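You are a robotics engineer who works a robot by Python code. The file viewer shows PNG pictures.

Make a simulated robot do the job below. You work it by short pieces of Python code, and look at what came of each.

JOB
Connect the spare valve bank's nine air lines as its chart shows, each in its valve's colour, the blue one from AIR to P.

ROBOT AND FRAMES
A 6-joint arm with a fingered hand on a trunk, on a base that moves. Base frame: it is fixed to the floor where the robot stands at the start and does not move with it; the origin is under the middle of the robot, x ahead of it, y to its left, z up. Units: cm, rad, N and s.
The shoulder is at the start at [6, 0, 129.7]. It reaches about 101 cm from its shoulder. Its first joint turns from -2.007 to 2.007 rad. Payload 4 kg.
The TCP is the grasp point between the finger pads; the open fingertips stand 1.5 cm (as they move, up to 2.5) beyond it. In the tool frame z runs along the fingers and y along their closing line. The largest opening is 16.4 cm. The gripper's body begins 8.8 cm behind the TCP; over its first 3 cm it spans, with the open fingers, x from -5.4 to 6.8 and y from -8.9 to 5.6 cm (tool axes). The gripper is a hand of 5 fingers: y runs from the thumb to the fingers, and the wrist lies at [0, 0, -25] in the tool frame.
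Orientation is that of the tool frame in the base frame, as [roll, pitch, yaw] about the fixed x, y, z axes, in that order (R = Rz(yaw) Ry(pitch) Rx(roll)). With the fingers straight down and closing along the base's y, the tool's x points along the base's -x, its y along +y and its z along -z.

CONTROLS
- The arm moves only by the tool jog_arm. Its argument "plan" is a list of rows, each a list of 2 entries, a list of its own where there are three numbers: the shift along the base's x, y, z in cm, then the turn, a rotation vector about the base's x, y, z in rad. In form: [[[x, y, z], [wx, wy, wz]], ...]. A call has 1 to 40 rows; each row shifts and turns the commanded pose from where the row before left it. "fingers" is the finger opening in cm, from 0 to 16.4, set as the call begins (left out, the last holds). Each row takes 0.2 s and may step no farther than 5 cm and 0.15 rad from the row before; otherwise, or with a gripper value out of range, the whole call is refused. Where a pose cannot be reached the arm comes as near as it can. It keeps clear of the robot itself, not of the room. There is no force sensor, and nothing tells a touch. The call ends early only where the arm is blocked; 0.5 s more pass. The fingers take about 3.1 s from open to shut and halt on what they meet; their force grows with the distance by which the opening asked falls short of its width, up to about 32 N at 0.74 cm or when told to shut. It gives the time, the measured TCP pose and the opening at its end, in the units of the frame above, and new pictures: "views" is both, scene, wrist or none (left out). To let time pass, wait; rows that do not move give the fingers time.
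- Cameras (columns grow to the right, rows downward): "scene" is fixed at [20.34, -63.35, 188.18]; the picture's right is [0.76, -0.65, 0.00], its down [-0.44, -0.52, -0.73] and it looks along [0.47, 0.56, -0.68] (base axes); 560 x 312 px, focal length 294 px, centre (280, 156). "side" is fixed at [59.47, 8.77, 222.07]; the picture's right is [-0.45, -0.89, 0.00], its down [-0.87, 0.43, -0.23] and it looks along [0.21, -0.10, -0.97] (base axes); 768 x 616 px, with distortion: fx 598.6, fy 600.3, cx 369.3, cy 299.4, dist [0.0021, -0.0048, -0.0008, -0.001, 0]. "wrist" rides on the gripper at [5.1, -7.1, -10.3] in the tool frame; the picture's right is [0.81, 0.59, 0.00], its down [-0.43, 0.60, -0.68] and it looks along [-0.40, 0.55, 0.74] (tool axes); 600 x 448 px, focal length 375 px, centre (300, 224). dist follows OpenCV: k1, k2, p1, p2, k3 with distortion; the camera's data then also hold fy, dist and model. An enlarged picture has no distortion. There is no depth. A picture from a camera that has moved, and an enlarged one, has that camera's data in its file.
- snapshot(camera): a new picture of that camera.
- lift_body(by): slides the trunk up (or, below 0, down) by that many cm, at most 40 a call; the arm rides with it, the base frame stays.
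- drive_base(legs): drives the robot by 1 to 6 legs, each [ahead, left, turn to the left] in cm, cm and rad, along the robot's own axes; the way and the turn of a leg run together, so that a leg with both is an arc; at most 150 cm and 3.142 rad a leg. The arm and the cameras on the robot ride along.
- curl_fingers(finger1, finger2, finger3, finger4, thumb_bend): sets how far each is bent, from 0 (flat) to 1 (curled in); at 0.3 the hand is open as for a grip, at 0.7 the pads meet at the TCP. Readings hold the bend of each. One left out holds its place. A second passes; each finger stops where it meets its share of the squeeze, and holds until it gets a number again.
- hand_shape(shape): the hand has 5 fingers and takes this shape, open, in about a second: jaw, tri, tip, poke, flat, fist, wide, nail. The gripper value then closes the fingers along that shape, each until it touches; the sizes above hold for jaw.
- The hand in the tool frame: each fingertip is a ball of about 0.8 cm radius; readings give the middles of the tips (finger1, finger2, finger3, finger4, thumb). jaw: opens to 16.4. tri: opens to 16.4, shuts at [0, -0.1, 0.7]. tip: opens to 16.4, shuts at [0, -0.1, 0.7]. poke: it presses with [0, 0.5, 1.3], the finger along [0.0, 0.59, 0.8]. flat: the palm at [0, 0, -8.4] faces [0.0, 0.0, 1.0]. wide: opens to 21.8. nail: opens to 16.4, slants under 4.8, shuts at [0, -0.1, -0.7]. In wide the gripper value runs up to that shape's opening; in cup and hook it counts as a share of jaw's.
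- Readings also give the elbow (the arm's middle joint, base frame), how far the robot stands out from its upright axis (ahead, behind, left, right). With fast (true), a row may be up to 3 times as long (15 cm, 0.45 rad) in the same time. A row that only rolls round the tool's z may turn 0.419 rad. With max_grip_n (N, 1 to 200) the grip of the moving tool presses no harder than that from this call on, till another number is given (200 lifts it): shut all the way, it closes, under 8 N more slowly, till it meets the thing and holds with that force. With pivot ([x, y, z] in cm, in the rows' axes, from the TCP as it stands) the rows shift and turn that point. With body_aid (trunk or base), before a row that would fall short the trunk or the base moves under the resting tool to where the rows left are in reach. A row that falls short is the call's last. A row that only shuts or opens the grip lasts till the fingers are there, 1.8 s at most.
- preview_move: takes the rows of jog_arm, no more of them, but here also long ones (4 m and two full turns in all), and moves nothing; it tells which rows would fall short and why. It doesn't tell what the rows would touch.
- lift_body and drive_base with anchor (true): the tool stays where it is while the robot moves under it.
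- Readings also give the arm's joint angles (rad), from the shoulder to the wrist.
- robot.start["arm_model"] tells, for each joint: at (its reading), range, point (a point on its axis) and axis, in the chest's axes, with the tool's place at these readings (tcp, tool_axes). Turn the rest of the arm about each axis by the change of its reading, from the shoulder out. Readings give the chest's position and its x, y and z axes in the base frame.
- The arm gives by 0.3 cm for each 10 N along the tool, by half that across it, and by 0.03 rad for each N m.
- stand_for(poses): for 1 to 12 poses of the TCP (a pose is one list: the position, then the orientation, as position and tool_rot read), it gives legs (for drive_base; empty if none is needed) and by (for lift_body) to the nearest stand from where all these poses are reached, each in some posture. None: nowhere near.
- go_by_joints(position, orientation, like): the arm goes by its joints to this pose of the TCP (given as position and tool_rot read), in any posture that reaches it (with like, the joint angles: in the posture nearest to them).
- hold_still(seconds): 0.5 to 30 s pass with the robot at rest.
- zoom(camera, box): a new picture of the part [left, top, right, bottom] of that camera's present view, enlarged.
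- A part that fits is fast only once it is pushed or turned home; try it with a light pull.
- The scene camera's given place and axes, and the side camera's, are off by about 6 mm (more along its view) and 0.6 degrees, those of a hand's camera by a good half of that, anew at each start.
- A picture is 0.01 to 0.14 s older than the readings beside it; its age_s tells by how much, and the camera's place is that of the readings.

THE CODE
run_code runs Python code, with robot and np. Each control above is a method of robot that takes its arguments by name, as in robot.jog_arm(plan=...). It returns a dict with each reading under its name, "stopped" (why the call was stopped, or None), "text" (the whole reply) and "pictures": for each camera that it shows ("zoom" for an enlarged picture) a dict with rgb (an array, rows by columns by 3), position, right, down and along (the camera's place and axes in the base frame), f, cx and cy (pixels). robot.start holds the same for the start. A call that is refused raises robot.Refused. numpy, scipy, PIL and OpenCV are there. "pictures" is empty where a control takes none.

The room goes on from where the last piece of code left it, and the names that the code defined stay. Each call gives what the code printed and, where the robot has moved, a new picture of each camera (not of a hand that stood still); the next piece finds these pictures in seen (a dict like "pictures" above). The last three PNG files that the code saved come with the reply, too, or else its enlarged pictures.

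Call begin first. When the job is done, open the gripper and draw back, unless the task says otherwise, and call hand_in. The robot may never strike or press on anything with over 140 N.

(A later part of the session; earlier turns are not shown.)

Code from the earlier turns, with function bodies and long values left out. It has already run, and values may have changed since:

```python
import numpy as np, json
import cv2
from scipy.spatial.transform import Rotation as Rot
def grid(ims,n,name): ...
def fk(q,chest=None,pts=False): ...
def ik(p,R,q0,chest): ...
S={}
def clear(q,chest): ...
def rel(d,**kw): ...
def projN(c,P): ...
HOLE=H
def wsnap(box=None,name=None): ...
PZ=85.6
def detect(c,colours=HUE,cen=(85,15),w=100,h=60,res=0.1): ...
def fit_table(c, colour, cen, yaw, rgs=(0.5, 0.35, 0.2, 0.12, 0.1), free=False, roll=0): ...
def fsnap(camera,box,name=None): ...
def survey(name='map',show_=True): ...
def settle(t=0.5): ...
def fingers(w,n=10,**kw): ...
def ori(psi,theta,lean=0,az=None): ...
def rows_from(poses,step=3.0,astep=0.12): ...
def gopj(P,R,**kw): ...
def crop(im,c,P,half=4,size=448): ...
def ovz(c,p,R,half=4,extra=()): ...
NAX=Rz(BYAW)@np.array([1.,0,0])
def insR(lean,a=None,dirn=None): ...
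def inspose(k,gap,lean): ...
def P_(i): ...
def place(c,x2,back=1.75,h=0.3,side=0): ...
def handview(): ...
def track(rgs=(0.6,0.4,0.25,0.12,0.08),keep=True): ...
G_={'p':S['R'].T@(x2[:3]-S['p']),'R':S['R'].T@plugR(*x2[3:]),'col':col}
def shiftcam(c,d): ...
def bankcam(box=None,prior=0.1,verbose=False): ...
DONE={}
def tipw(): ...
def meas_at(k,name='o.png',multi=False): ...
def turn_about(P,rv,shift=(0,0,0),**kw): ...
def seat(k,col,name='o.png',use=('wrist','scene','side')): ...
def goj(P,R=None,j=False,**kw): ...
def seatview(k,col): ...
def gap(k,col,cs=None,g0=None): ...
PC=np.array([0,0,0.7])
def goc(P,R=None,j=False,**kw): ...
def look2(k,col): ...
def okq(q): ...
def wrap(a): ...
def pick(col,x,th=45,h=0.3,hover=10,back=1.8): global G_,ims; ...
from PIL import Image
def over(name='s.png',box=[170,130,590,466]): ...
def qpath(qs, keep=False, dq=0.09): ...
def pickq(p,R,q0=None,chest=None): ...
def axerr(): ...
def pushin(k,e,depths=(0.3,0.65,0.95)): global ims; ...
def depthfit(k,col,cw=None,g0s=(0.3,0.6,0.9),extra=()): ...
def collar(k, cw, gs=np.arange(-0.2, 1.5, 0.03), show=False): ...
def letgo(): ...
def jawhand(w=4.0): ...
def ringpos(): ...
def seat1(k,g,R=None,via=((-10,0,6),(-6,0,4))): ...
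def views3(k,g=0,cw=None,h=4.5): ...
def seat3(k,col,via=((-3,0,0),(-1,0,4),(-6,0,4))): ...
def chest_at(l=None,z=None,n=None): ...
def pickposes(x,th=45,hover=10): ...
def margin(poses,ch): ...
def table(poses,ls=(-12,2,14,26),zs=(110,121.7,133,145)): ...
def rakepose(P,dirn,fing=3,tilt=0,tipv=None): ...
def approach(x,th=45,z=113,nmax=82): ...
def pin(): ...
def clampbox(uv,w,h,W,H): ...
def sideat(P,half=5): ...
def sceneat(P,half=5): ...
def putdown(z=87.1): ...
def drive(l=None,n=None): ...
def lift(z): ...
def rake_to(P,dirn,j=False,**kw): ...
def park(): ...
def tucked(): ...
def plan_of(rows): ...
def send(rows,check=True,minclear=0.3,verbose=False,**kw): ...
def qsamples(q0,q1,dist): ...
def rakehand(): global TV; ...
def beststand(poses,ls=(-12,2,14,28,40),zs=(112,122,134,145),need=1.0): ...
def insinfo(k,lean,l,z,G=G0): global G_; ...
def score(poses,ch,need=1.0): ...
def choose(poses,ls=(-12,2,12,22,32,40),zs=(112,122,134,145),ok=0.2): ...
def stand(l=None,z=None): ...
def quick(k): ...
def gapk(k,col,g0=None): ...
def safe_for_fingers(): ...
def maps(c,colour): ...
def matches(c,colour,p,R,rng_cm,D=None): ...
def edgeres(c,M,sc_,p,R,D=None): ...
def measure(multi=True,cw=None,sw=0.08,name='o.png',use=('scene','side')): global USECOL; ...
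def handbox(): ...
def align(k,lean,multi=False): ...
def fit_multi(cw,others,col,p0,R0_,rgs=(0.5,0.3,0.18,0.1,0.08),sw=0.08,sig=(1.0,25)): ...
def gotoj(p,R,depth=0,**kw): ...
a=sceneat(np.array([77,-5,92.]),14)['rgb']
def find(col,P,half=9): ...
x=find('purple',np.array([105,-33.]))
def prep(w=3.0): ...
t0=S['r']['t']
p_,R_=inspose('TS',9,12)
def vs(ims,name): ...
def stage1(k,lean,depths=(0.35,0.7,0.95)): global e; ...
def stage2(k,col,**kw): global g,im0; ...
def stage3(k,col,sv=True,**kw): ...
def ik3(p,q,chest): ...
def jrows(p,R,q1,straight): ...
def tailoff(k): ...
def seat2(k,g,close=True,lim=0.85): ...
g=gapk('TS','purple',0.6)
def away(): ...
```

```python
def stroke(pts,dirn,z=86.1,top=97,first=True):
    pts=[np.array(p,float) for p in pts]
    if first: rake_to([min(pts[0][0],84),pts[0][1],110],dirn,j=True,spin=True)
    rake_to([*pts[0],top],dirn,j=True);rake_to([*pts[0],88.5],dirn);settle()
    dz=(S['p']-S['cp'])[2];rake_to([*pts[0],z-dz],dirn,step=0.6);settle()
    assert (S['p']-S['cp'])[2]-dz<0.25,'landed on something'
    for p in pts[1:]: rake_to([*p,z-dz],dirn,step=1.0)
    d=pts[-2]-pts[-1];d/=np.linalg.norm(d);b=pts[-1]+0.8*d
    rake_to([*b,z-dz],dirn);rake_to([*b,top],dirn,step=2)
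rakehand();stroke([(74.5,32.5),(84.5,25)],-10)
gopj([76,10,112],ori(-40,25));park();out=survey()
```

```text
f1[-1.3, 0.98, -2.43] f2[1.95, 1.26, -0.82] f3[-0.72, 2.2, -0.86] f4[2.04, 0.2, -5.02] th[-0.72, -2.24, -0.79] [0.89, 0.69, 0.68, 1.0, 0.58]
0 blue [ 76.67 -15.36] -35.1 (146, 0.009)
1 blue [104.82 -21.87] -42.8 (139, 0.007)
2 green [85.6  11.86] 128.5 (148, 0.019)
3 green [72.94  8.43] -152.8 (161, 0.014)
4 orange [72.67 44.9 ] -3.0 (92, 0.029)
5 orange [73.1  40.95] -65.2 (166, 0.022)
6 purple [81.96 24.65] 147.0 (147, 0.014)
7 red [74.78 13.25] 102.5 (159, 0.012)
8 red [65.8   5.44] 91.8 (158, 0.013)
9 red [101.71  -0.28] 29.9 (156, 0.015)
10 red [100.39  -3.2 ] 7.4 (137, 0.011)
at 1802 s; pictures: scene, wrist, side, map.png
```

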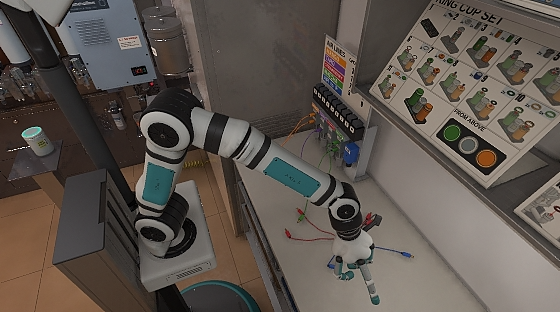

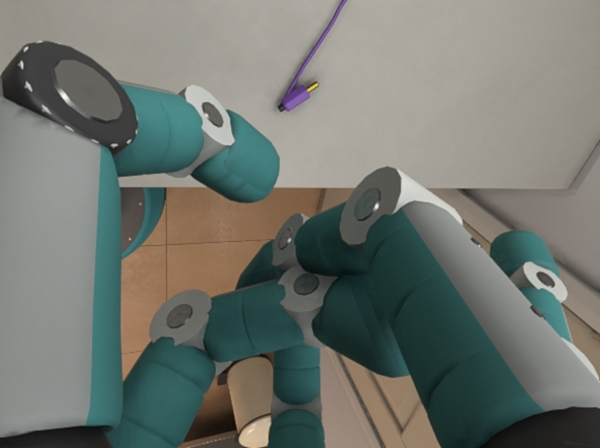

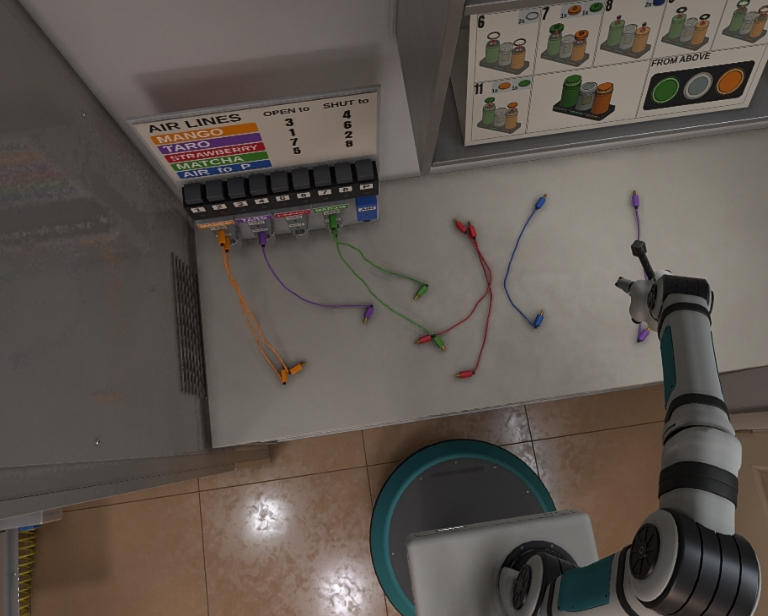

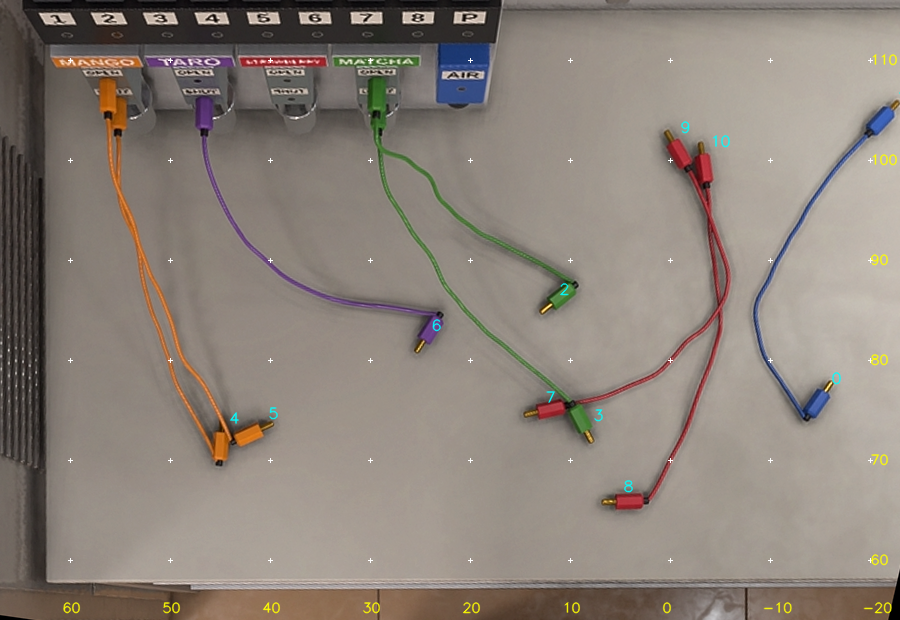

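```python
gopj([74,-5,112],ori(-30,30));x=find('purple',np.array([102,-43.]));print(choose(pickposes(x)))
prep(3.0);approach(x,z=104,nmax=90);pick('purple',x);t0=S['r']['t']
gopj([90,-40,110],ori(-55,50,5));gopj([76,-33,127],ori(-62,65,5));gopj([75,23,127],ori(-22,65,8));gopj([76,25,122.5],ori(-20,62,10));gopj([84,35,118],ori(-12,55,12))
p_,R_=inspose('TO',9,12);gotoj(p_+[0,-1,5],R_);settle();print(S['r']['t']-t0,S['q']);measure()
```

```text
[]
Traceback (most recent call last):
  File "code152", line 1, in <module>
    gopj([74,-5,112],ori(-30,30));x=find('purple',np.array([102,-43.]));print(choose(pickposes(x)))
                                    ~~~~^^^^^^^^^^^^^^^^^^^^^^^^^^^^^^^
  File "code143", line 10, in find
    out.sort(key=lambda o:o[0]);print([(o[1][[0,1,3]].round(1),o[2]) for o in out]);Image.fromarray(overlay(c,out[0][1][:3],plugR(*out[0][1][3:])) if out else c['rgb']).save('s.png');return out[0][1]
                                                                                                                                                                                              ~~~^^^
IndexError: list index out of range
at 1805 s; pictures: scene, wrist, side, s.png
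```

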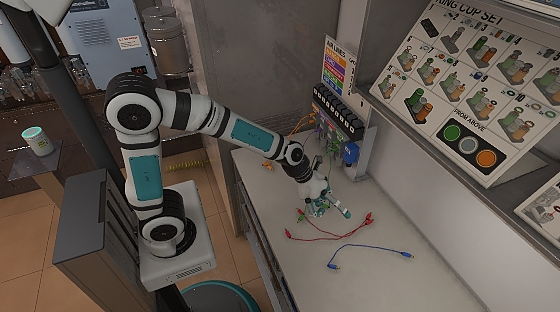

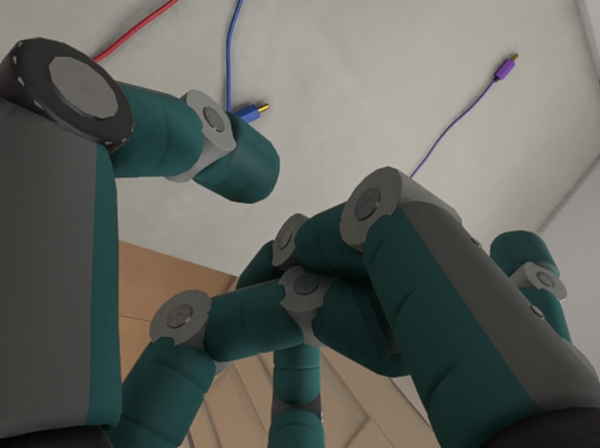

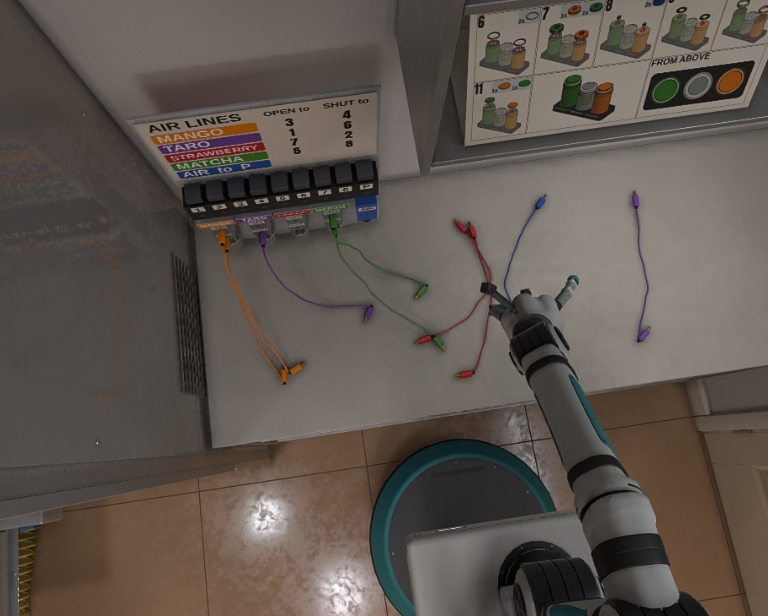

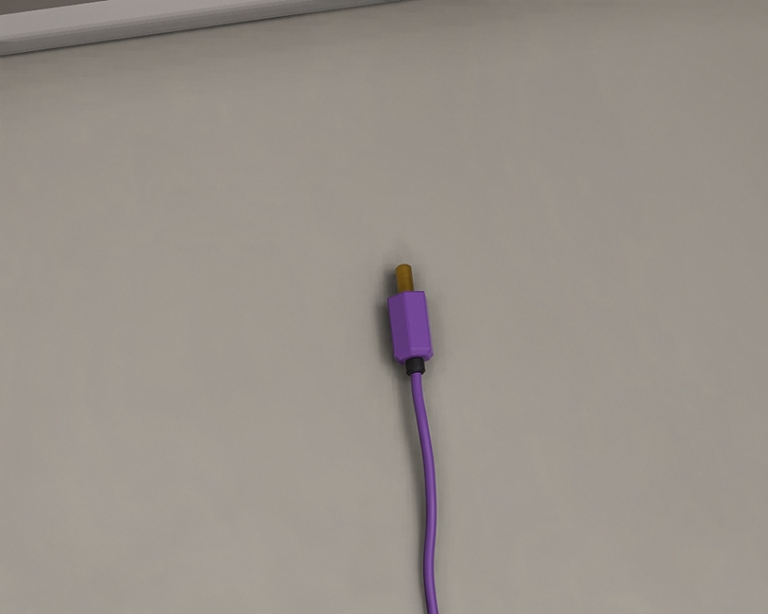

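```python
def find(col,P,half=9):
    c=sideat(np.r_[P[:2],PZ],half);out=[]
    for cl,Q,yw,s in detect(c,[col],cen=P[:2],w=2*half,h=2*half):
        x,qq=fit_table(c,cl,Q,yw)
        if qq[0]>90 and qq[1]<0.04: out.append((np.linalg.norm(x[:2]-P[:2]),x,qq))
    out.sort(key=lambda o:o[0]);print([(o[1][[0,1,3]].round(1),o[2]) for o in out]);return out[0][1]
x=find('purple',np.array([102,-43.]));print(choose(pickposes(x)))
prep(3.0);approach(x,z=104,nmax=90);pick('purple',x);t0=S['r']['t']
gopj([90,-40,110],ori(-55,50,5));gopj([76,-33,127],ori(-62,65,5));gopj([75,23,127],ori(-22,65,8));gopj([76,25,122.5],ori(-20,62,10));gopj([84,35,118],ori(-12,55,12))
p_,R_=inspose('TO',9,12);gotoj(p_+[0,-1,5],R_);settle();print(S['r']['t']-t0,S['q']);measure()
```

```text
[(array([102.3, -44. ,  -8. ]), (148, 0.007))]
((np.float64(0.2711612469405158), -12, 122), np.float64(0.0))
f1[-1.29, 0.94, -2.58] f2[1.94, 1.32, -0.81] f3[-0.66, 2.22, -0.7] f4[2.13, 0.17, -5.11] th[-0.69, -2.28, -0.74] [0.89, 0.68, 0.69, 1.0, 0.58]
look [102.45 -44.05  85.65  -6.76   1.28   0.63] (122, 0.005)
down [-0.24 -0.02 -0.09] f1[-1.12, 0.97, -2.85] f2[1.94, 1.32, -0.81] f3[-0.55, 2.1, -0.85] f4[2.22, 0.13, -5.3] th[-0.69, -2.28, -0.74]
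closed f1[-1.12, 0.97, -2.85] f2[0.92, 0.76, -0.2] f3[-0.38, 1.5, 0.08] f4[2.18, 0.06, -5.19] th[-0.26, -0.83, 0.07]
lifted f1[-1.12, 0.97, -2.85] f2[0.73, 0.76, -0.09] f3[-0.35, 1.63, 0.24] f4[2.18, 0.06, -5.19] th[-0.3, -0.64, 0.01]
measure: face [102.72 -44.37  89.77] axis [ 0.996 -0.056 -0.074] | hand [0.41 0.55 1.97] [ 0.65 -0.    0.76] alpha 41 [92, 0, 83] [-0.18  0.05 -0.1 ]
17.300000000000182 [-0.719  0.623  0.     1.634  1.749 -0.41   0.136]
measure: face [ 90.49  43.49 108.58] axis [ 0.994 -0.064  0.093] | hand [0.62 0.58 1.84] [0.73 0.05 0.68] alpha 47 [85, 46, 71] [-0.01  0.04 -0.05]
at 1860 s; pictures: scene, wrist, side, look.png, o.png
```

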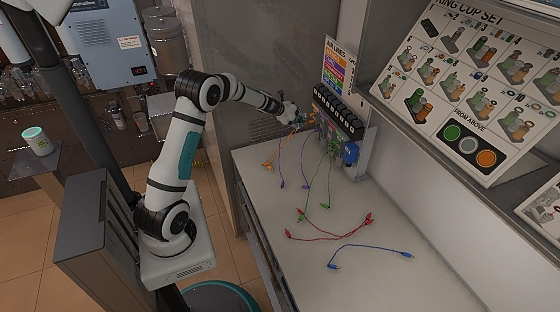

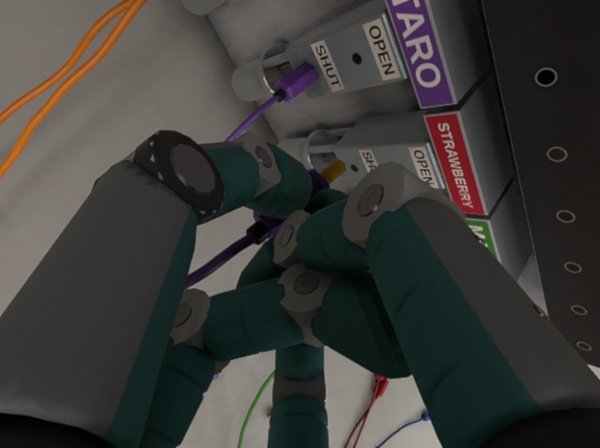

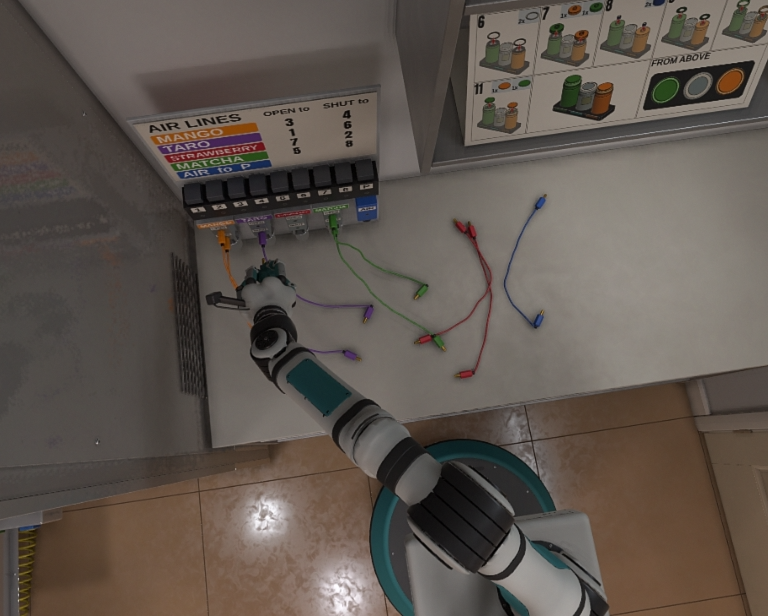

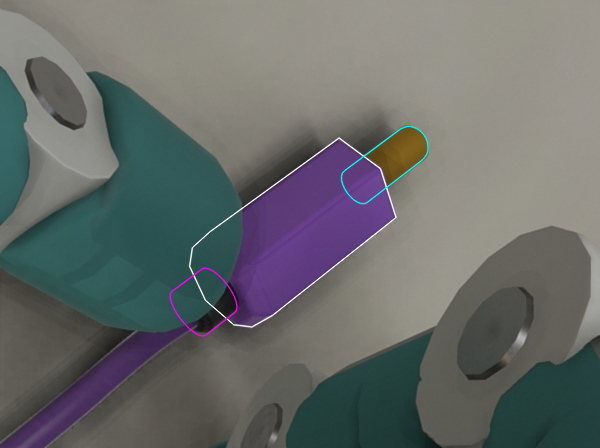

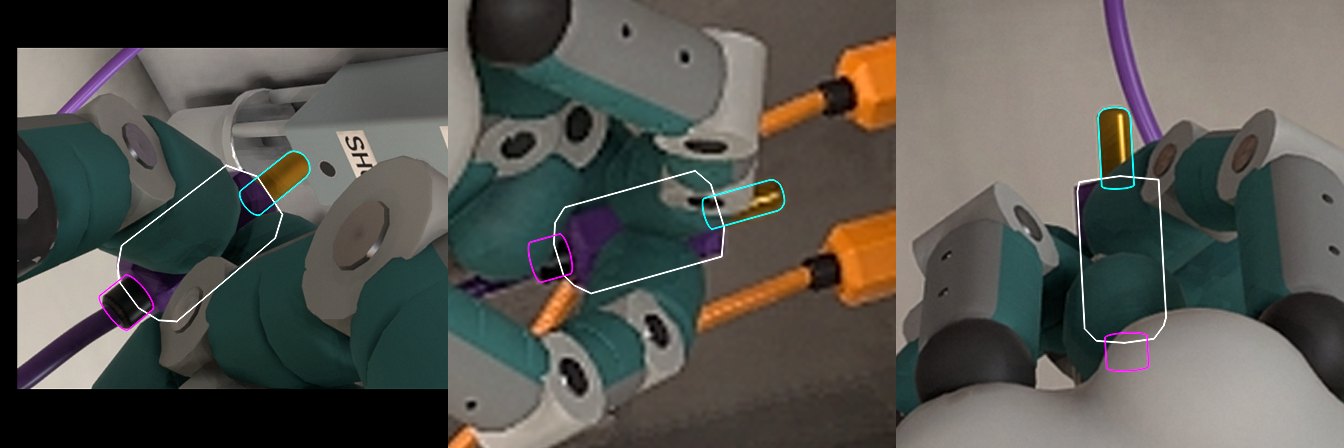

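```python
print(insinfo('TO',18,2,122,G_));stage1('TO',18)
```

```text
(np.float64(0.26), np.float64(0.47), np.float64(3.9), np.float64(0.32), np.float64(7.4))
measure: face [ 92.45  44.64 104.35] axis [0.999 0.019 0.03 ] | hand [0.62 0.66 1.95] [0.74 0.02 0.67] alpha 48 [90, 20, 57] [-0.09  0.16  0.02]
holes ['TO', 'TO'] [-0.04  0.03 -0.06] 1.5
measure: face [ 95.19  44.64 103.53] axis [1.    0.005 0.   ] | hand [0.62 0.66 1.92] [0.74 0.03 0.67] alpha 48 [92, 18, 50] [-0.05  0.04 -0.  ]
  tip-hole [-4.16  0.11 -0.03]
holes ['TO', 'TO'] [-0.1  -0.   -0.07] 0.1
measure: face [ 97.79  44.5  103.4 ] axis [ 1.     0.    -0.002] | hand [0.62 0.64 1.9 ] [0.74 0.03 0.67] alpha 48 [93, 10, 43] [-0.04  0.07 -0.01]
  tip-hole [-1.56 -0.03 -0.15]
holes ['TO', 'TO'] [-0.02  0.03 -0.03] 0.4
measure: face [ 98.89  44.54 103.71] axis [ 1.    -0.003 -0.007] | hand [0.62 0.62 1.88] [0.74 0.03 0.67] alpha 48 [92, 12, 48] [-0.03  0.04  0.01]
  tip-hole [-0.46  0.01  0.14]
axis err [ 0.  -0.4  0.3] [-0.595  0.86   0.     1.295  2.442 -0.283 -0.593]
  hand depth [ 0.4  -0.05 -0.04] dev [ 0.01  0.03 -0.13]  f2[0.73, 0.76, -0.09] f3[-0.41, 1.68, 0.23] f4[ 9] th[-0.18, -0.61, 0.1]
  hand depth [ 0.7  -0.   -0.02] dev [-0.04  0.08 -0.11]  f2[0.75, 0.62, -0.23] f3[-0.41, 1.68, 0.23] f4[ ] th[-0.24, -0.66, 0.12]
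  hand depth [ 1.   -0.05 -0.04] dev [ 0.01  0.03 -0.13]  f2[0.75, 0.62, -0.23] f3[-0.42, 1.66, 0.22] f4[ ] th[-0.24, -0.66, 0.12]
at 1872 s; pictures: scene, wrist, side, o.png
```

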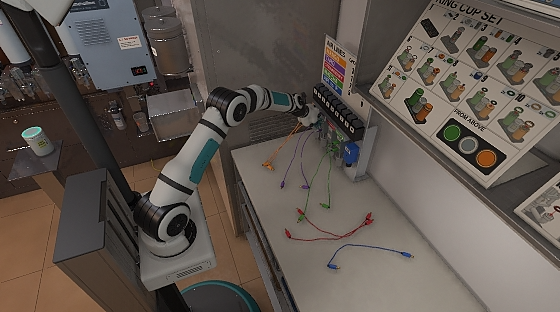

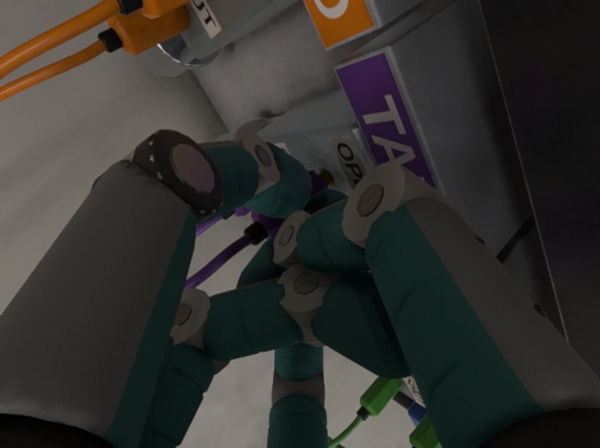

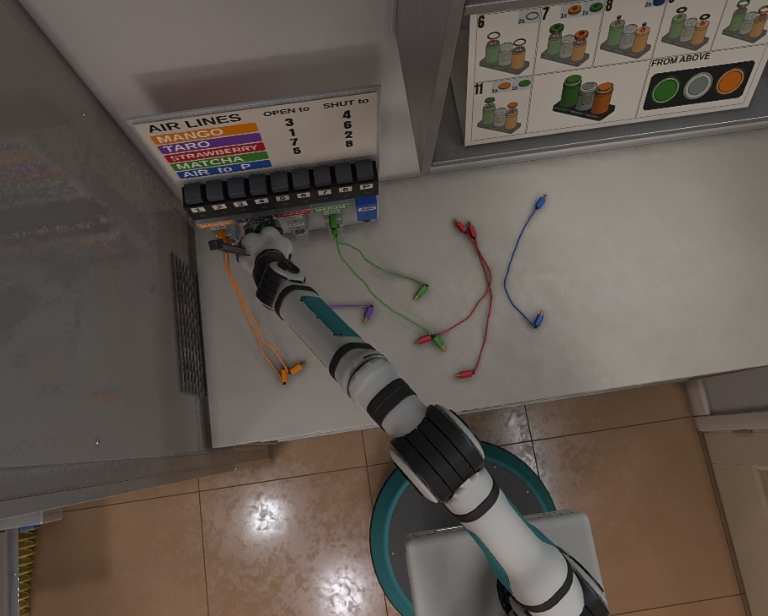

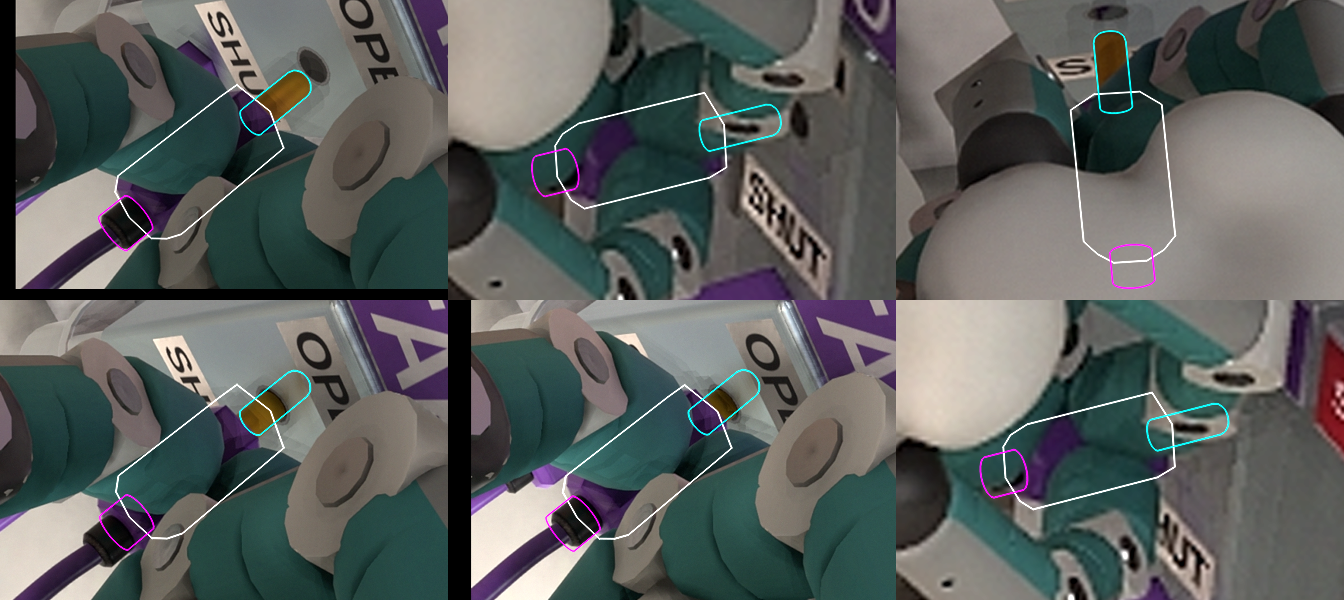

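```python
rel(NAX*0.2);settle();ims=[];quick('TO');stage2('TO','purple')
```

```text
hand depth [ 1.08 -0.02 -0.03] dev [-0.11  0.06 -0.11]  f2[0.54, 0.62, -0.22] f3[-0.42, 1.69, 0.21] f4[ ] th[-0.26, -0.68, 0.11]
f1[-1.14, 0.92, -2.77] f2[0.91, 0.73, -0.17] f3[-0.87, 2.83, 0.42] f4[2.18, 0.06, -5.19] th[-0.79, -2.46, 0.29] [ 0.01  0.05 -0.14]
gap TO (np.float64(0.58), 110, array([-0.1,  0.4, 23.3]))
no holes
ring [-5.3   0.04 -0.15] [-0.771  1.073  0.     1.417  0.922 -1.061  1.384]
holes ['SS'] [ 0.    0.05 -0.06] 0.2
ring [-2.45  0.1  -0.09] [ 0.12  0.25 -0.26] f1[2.54, -0.93, 0.71] f2[1.58, 2.29, 0.64] f3[-1.52, 2.21, 0.69] f4[-2.6, -0.83, 0.73] th[0.03, -2.77, 0.66]
at 1899 s; pictures: scene, wrist, side, o.png
```

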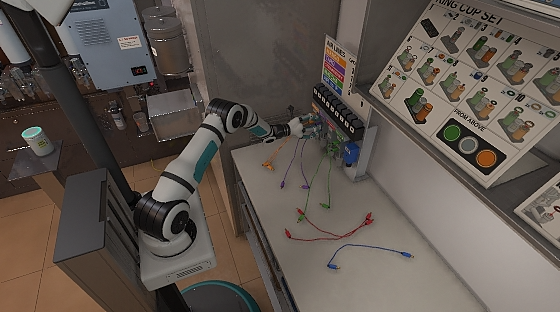

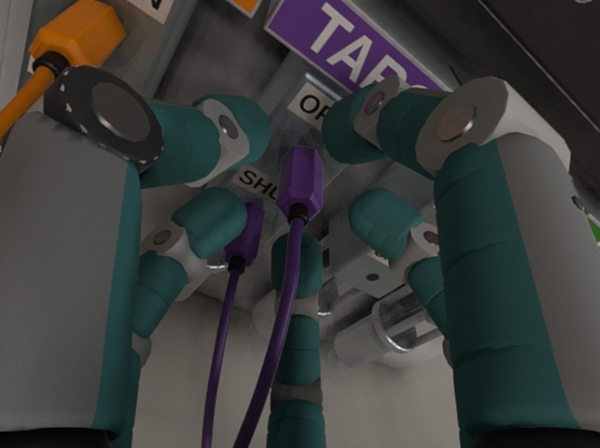

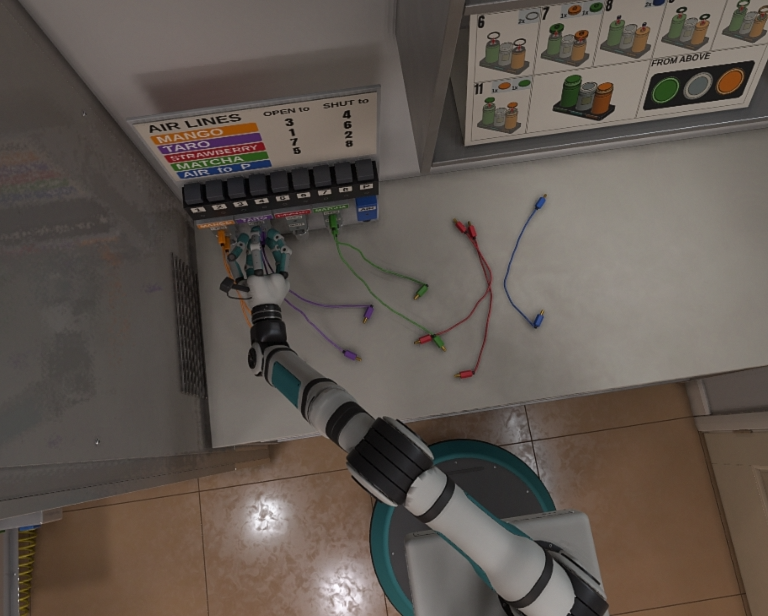

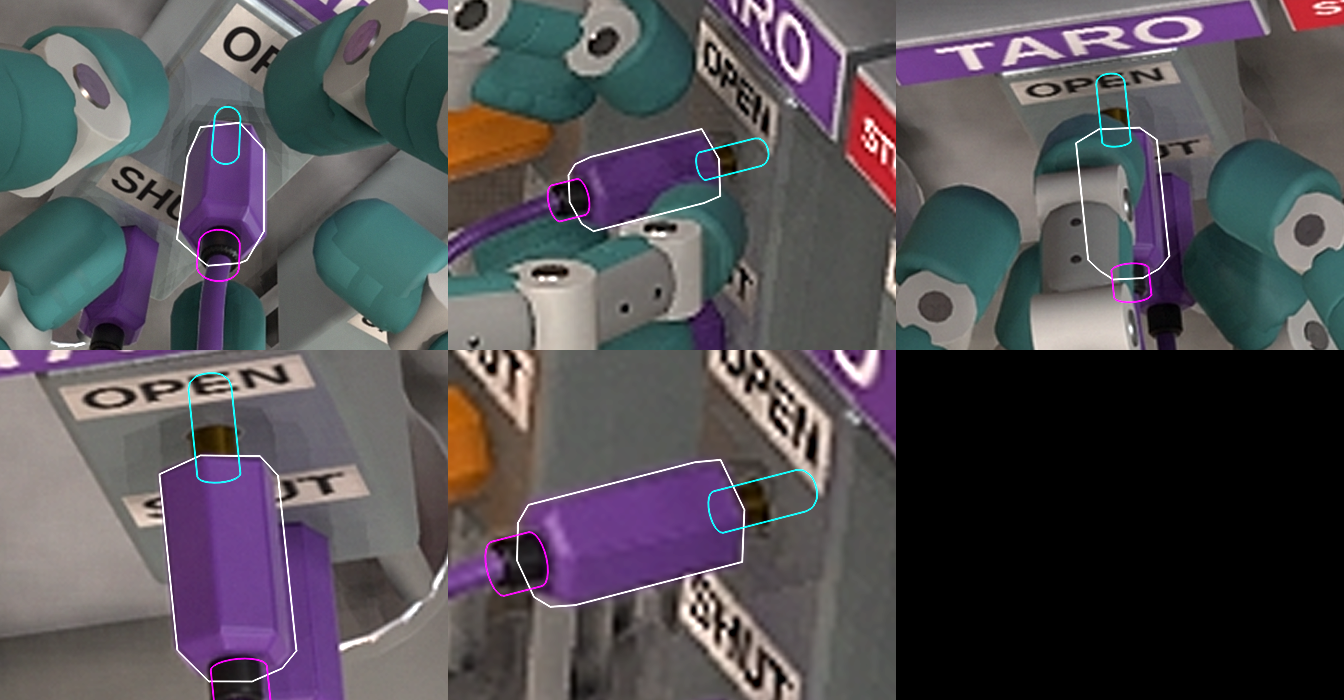

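```python
stage3('TO','purple',sv=False);away();out=survey()
```

```text
closed [1.24 1.26 1.18 1.   1.17] tail off [0.11 0.03]
  now [-0.06 -0.07]
push (moved, give) [(0.01, -0.19), (0.02, -0.38), (0.16, -0.44), (0.3, -0.5), (0.43, -0.57), (0.71, -0.49), (0.72, -0.68), (0.74, -0.86)]
rest 0.69 pulled 0.68 back 0.69
gap TO (np.float64(-0.04), 103, array([ 1.6,  1.5, 25.6]))
dict_keys(['GS', 'GO', 'MS', 'MO', 'TS', 'TO'])
0 blue [ 76.67 -15.36] -35.1 (146, 0.007)
1 blue [104.82 -21.87] -42.8 (139, 0.007)
2 green [85.6  11.86] 128.5 (149, 0.017)
3 green [72.94  8.43] -152.8 (159, 0.016)
4 orange [72.67 44.9 ] -2.9 (92, 0.034)
5 orange [73.1  40.95] -65.1 (166, 0.022)
6 purple [73.14 28.34] -123.7 (161, 0.013)
7 purple [81.94 24.65] 147.0 (148, 0.012)
8 red [74.78 13.26] 102.5 (159, 0.012)
9 red [65.8   5.44] 91.7 (158, 0.013)
10 red [101.71  -0.28] 29.8 (156, 0.014)
11 red [100.39  -3.2 ] 7.4 (137, 0.011)
at 1931 s; pictures: scene, wrist, side, o.png, map.png
```

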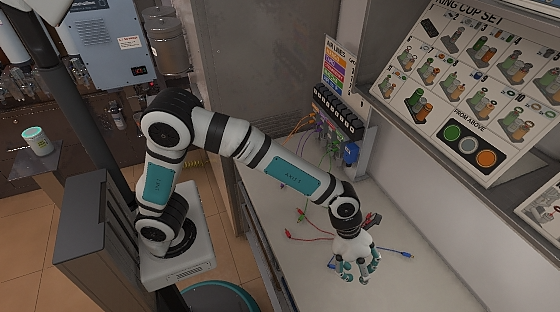

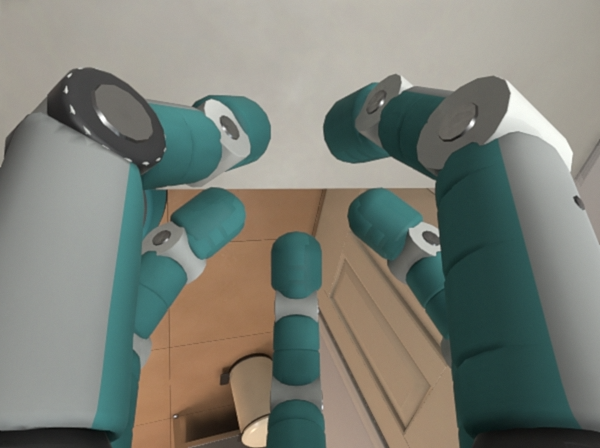

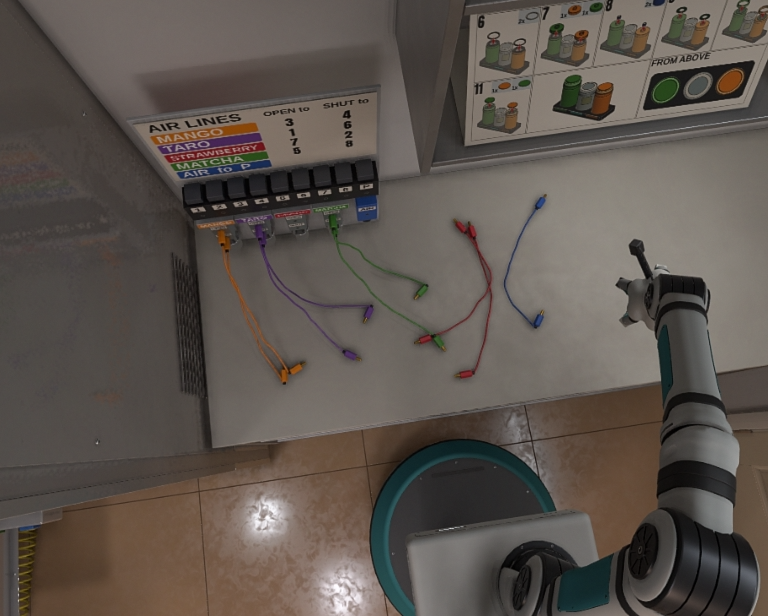

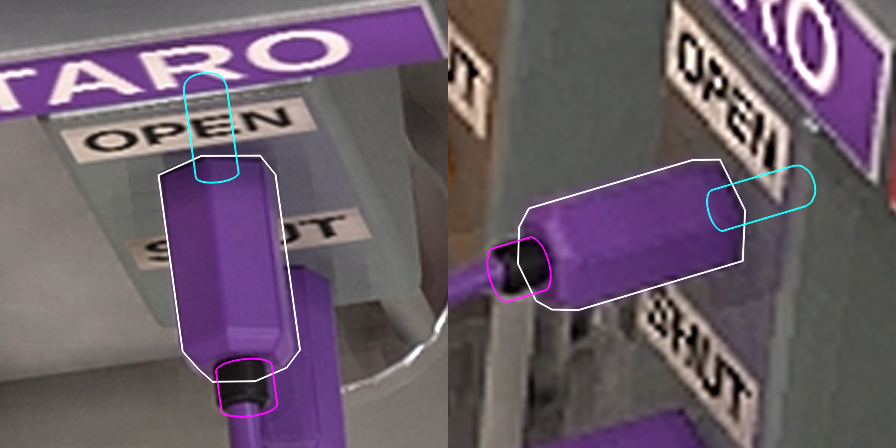

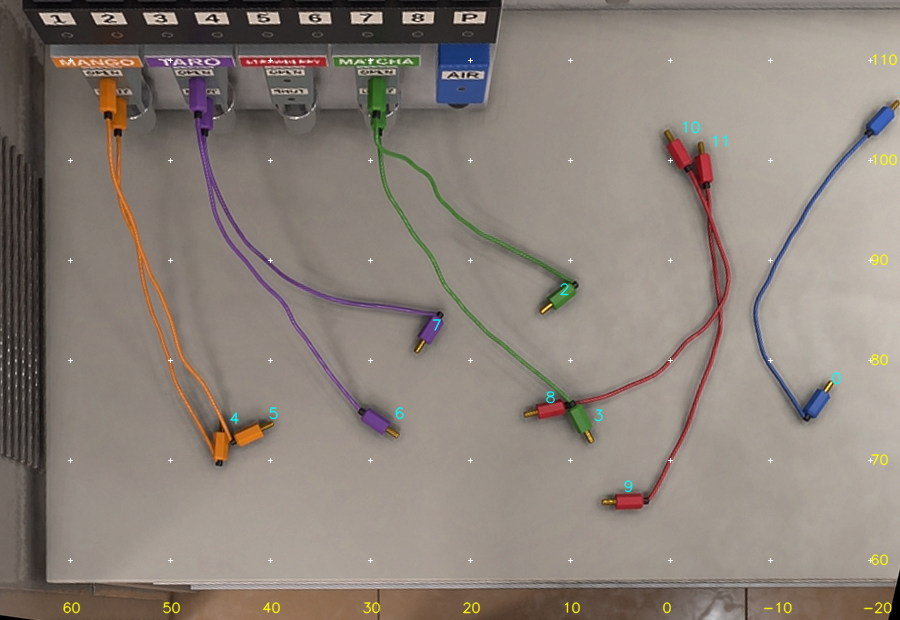

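```python
x=P_(6);print(choose(pickposes(x),ls=(12,22,32,40)))
for k,lean in (('1',28),('1',35),('2',35),('5',35),('P',35)):
    print(k,lean,[((l,z),tuple(map(float,filter(lambda v:v is not None,insinfo(k,lean,l,z) or ())))) for l,z in ((2,122),(2,134),(22,122),(22,134),(32,122),(32,134))])
Image.fromarray(a[:10,:10]).save('s.png')
```

```text
((np.float64(0.18915182934512306), 40, 134), np.float64(-0.37))
1 28 [((2, 122), (0.3, 0.31, 3.4, 0.39, 1.0)), ((2, 134), (0.23, 0.6, 3.4, 0.33, 1.0)), ((22, 122), (0.06, 0.69, 3.4, 0.4, 1.0)), ((22, 134), (0.15, 0.68, 3.4, 0.26, 1.0)), ((32, 122), (0.15, 0.56, 3.4, 0.41, 1.0)), ((32, 134), (0.25, 0.04, 3.4, 0.21, 1.0))]
1 35 [((2, 122), (0.19, 0.31, 4.2, 0.39, 1.0)), ((2, 134), (0.12, 0.67, 4.2, 0.33, 1.0)), ((22, 122), (0.11, 0.09, 4.2, 0.4, 1.0)), ((22, 134), (0.25, -0.13, 4.2, 0.26, 1.0)), ((32, 122), (0.25, 0.54, 4.2, 0.41, 1.0)), ((32, 134), (0.36, 0.21, 4.2, 0.21, 1.0))]
2 35 [((2, 122), (0.14, 0.3, 4.2, 0.39, 5.0)), ((2, 134), (0.1, 0.8, 4.2, 0.32, 5.0)), ((22, 122), (0.17, 0.36, 4.2, 0.41, 5.0)), ((22, 134), (0.3, 0.01, 4.2, 0.24, 5.0)), ((32, 122), (0.31, 0.52, 4.2, 0.39, 5.0)), ((32, 134), (0.4, 0.34, 4.2, 0.19, 5.0))]
5 35 [((2, 122), (0.06, 0.72, 4.1, 0.4, 7.4)), ((2, 134), (0.21, 0.01, 4.1, 0.27, 7.4)), ((22, 122), (0.34, 0.51, 4.1, 0.37, 7.4)), ((22, 134), (0.42, 0.4, 4.1, 0.19, 7.4)), ((32, 122), (0.48, 0.51, 4.1, 0.29, 7.4)), ((32, 134), (0.52, 0.5, 4.1, 0.16, 7.4))]
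P 35 [((2, 122), (0.28, 0.53, 4.2, 0.41, 7.3)), ((2, 134), (0.38, 0.28, 4.2, 0.2, 7.3)), ((22, 122), (0.56, 0.54, 4.2, 0.28, 7.3)), ((22, 134), (0.58, 0.54, 4.2, 0.15, 7.3)), ((32, 122), (0.7, 0.65, 4.2, -0.02, 7.3)), ((32, 134), (0.68, 0.65, 4.2, 0.0, 7.3))]
at 1931 s; pictures: s.png
```

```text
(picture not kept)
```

```python
c=fsnap('side',[0,330,356,616]);im=np.clip(c['rgb']*1.6,0,255).astype('u1')
def line(P0,P1,col):
    u=projN(c,np.array([P0,P1],float))[0];cv2.line(im,tuple(map(int,u[0])),tuple(map(int,u[1])),col,1)
for n,col in ((57.5,(255,255,0)),(53,(0,255,255)),(49,(255,0,255))): line([n,62.3,0],[n,62.3,150],col)
for z in (0,25):
    t=np.linspace(0,2*np.pi,60);u=projN(c,np.c_[20.5+32*np.cos(t),40+32*np.sin(t),np.full(60,z)])[0];cv2.polylines(im,[u.astype('i4')],True,(0,255,0),1)
    u=projN(c,np.c_[20.5+32*np.cos(t),2+32*np.sin(t),np.full(60,z)])[0];cv2.polylines(im,[u.astype('i4')],True,(255,0,0),1)
s2=fsnap('scene',[110,130,330,312])['rgb']
grid([im,np.clip(s2*1.6,0,255).astype('u1')],2,'s.png')
```

```text
at 1931 s; pictures: s.png
```

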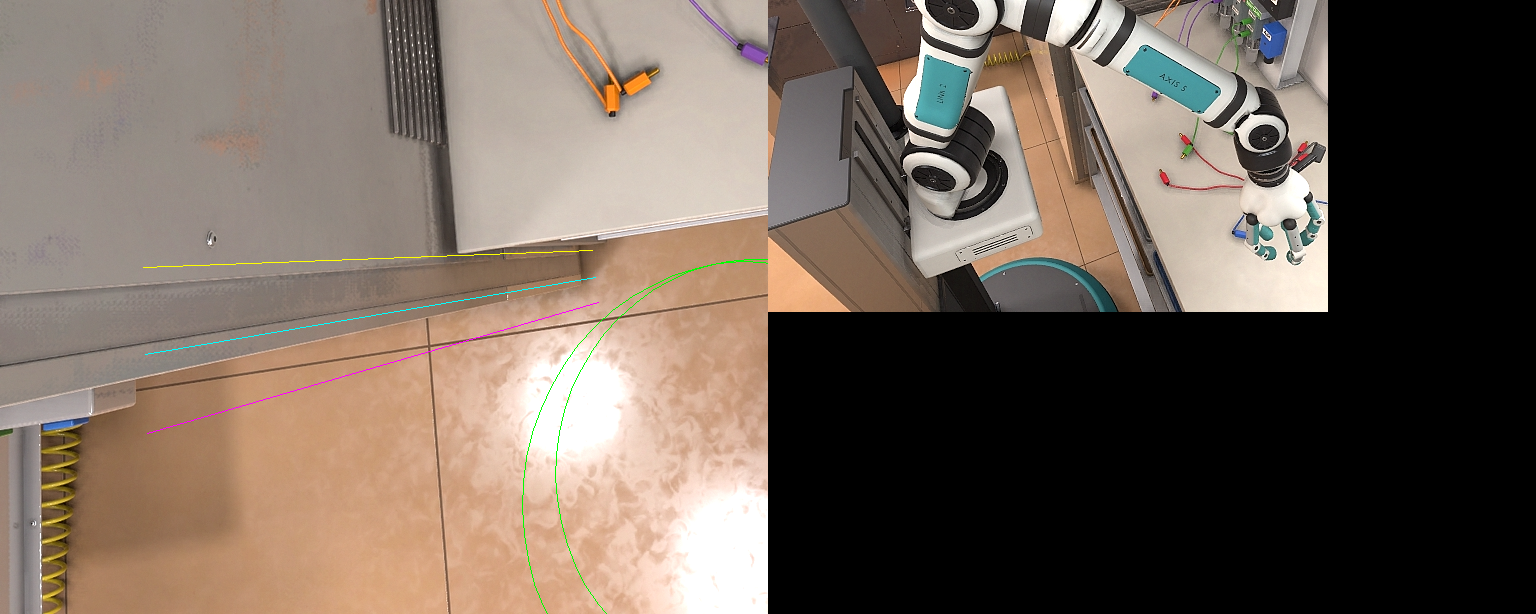

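```python
c1=fsnap('scene',[0,60,250,199]);c2=fsnap('scene',[0,160,273,312])
vs([np.clip(c1['rgb']*1.6,0,255).astype('u1'),np.clip(c2['rgb']*1.6,0,255).astype('u1')],'s.png')
print(S['r']['stands out'])
```

```text
[61.3, 31.1, 31.5, 35.7]
at 1931 s; pictures: s.png
```

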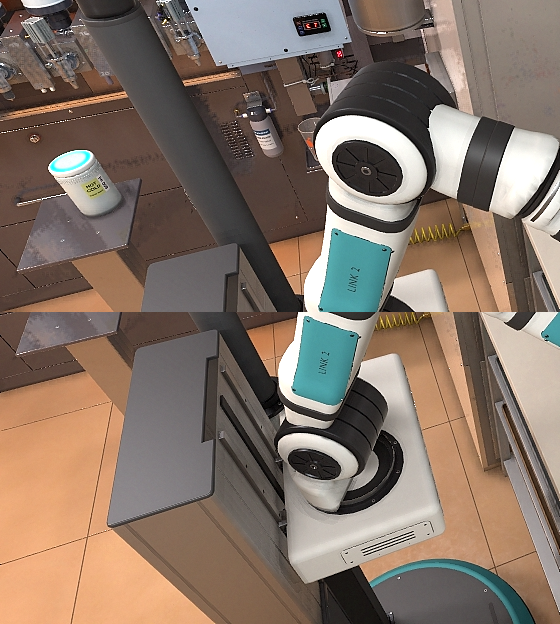

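```python
P0=robot.start['pictures'];print({k:v['rgb'].shape for k,v in P0.items()})
i1=cv2.resize(P0['scene']['rgb'],None,fx=1.8,fy=1.8,interpolation=cv2.INTER_CUBIC)
grid([np.clip(i1*1.5,0,255).astype('u1'),np.clip(P0['side']['rgb']*1.4,0,255).astype('u1')],1,'s.png')
```

```text
{'scene': (312, 560, 3), 'wrist': (448, 600, 3), 'side': (616, 768, 3)}
at 1931 s; pictures: s.png
```

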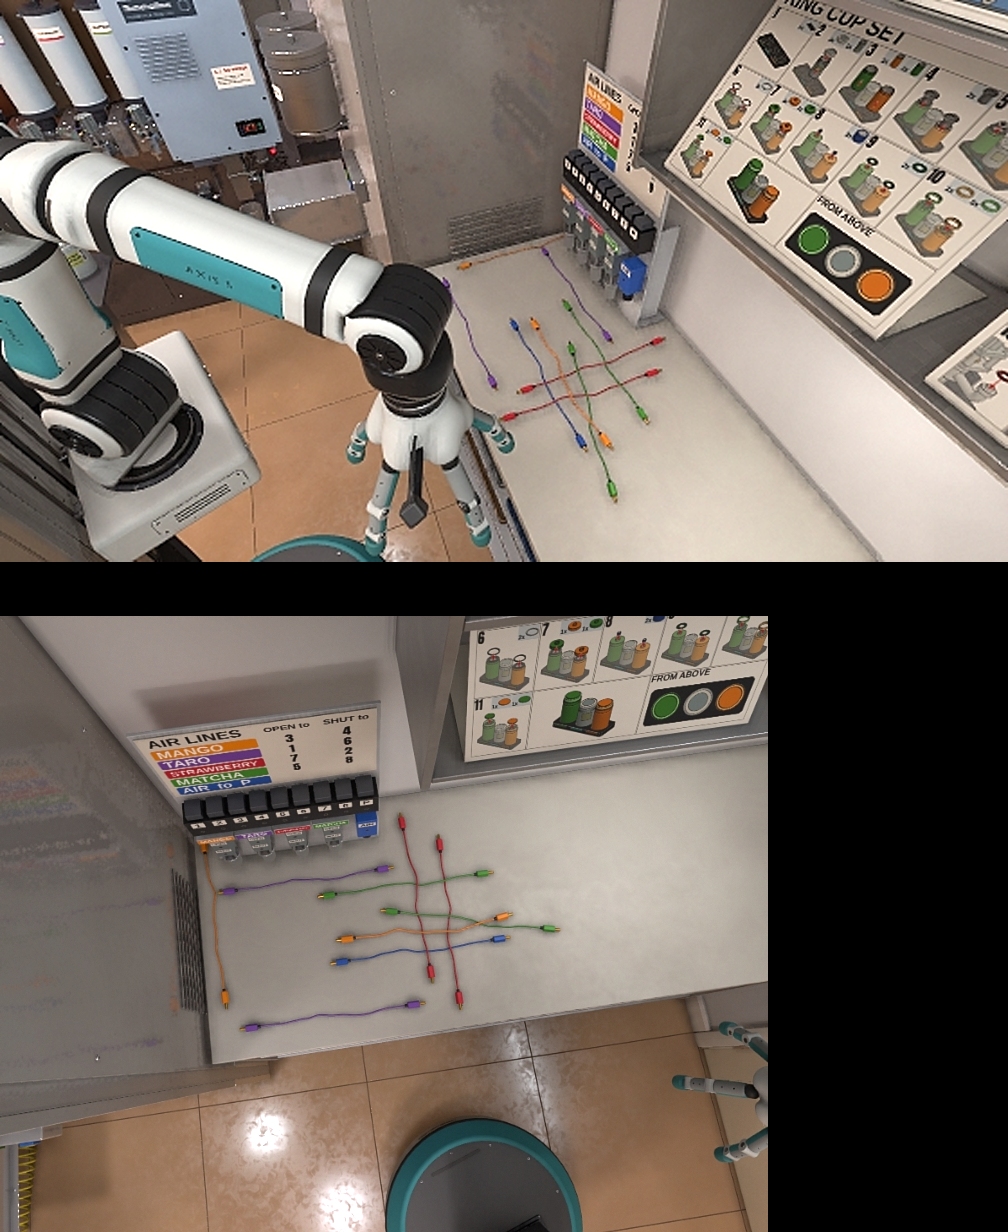

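```python
CA=np.array([-0.40,0.55,0.74]);CD=np.array([-0.43,0.60,-0.68]);CA/=np.linalg.norm(CA)
best=[]
for P in ([62,25,116],[60,30,120],[66,28,114]):
  for hd in range(60,200,15):
    for th in (10,25,40,55):
        for az in range(0,360,30):
            R=ori(hd,th,0,az=az);cam=np.array(P)+R@[5.1,-7.1,-10.3];v=np.array([-15,65,95.])-cam;v/=np.linalg.norm(v)
            ang=np.degrees(np.arccos(v@(R@CA)))
            if ang<22 and v@(R@CD)<0.1:
                q=pickq(np.array(P,float),R)
                if q is not None and abs(q[5])<1.3 and abs(q[6])<2.3 and clear(q,S['chest'])[0]>4: best.append((ang+20*abs(q[5]),P,hd,th,az,q.round(2)))
best.sort(key=lambda b:b[0]);print(best[:3])
_,P,hd,th,az,q=best[0]
gopj([68,10,116],ori(20,10),spin=True);gotoj(P,ori(hd,th,0,az=az),spin=True);fingers(14,14)
cw=wsnap();Image.fromarray(np.clip(cv2.resize(cw['rgb'],None,fx=1.5,fy=1.5)*1.3,0,255).astype('u1')).save('s.png')
```

```text
[(np.float64(29.46242683687965), [60, 30, 120], 105, 55, 210, array([-0.21,  0.05,  0.  ,  2.2 ,  1.05,  1.24,  2.01])), (np.float64(32.04023841085288), [62, 25, 116], 105, 55, 210, array([-0.08,  0.16,  0.  ,  2.19,  1.  ,  1.27,  1.87])), (np.float64(39.93380500599673), [62, 25, 116], 120, 40, 150, array([-0.2 ,  0.16,  0.  ,  2.04, -2.45, -1.28, -0.12]))]
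at 1944 s; pictures: scene, wrist, side, s.png
```

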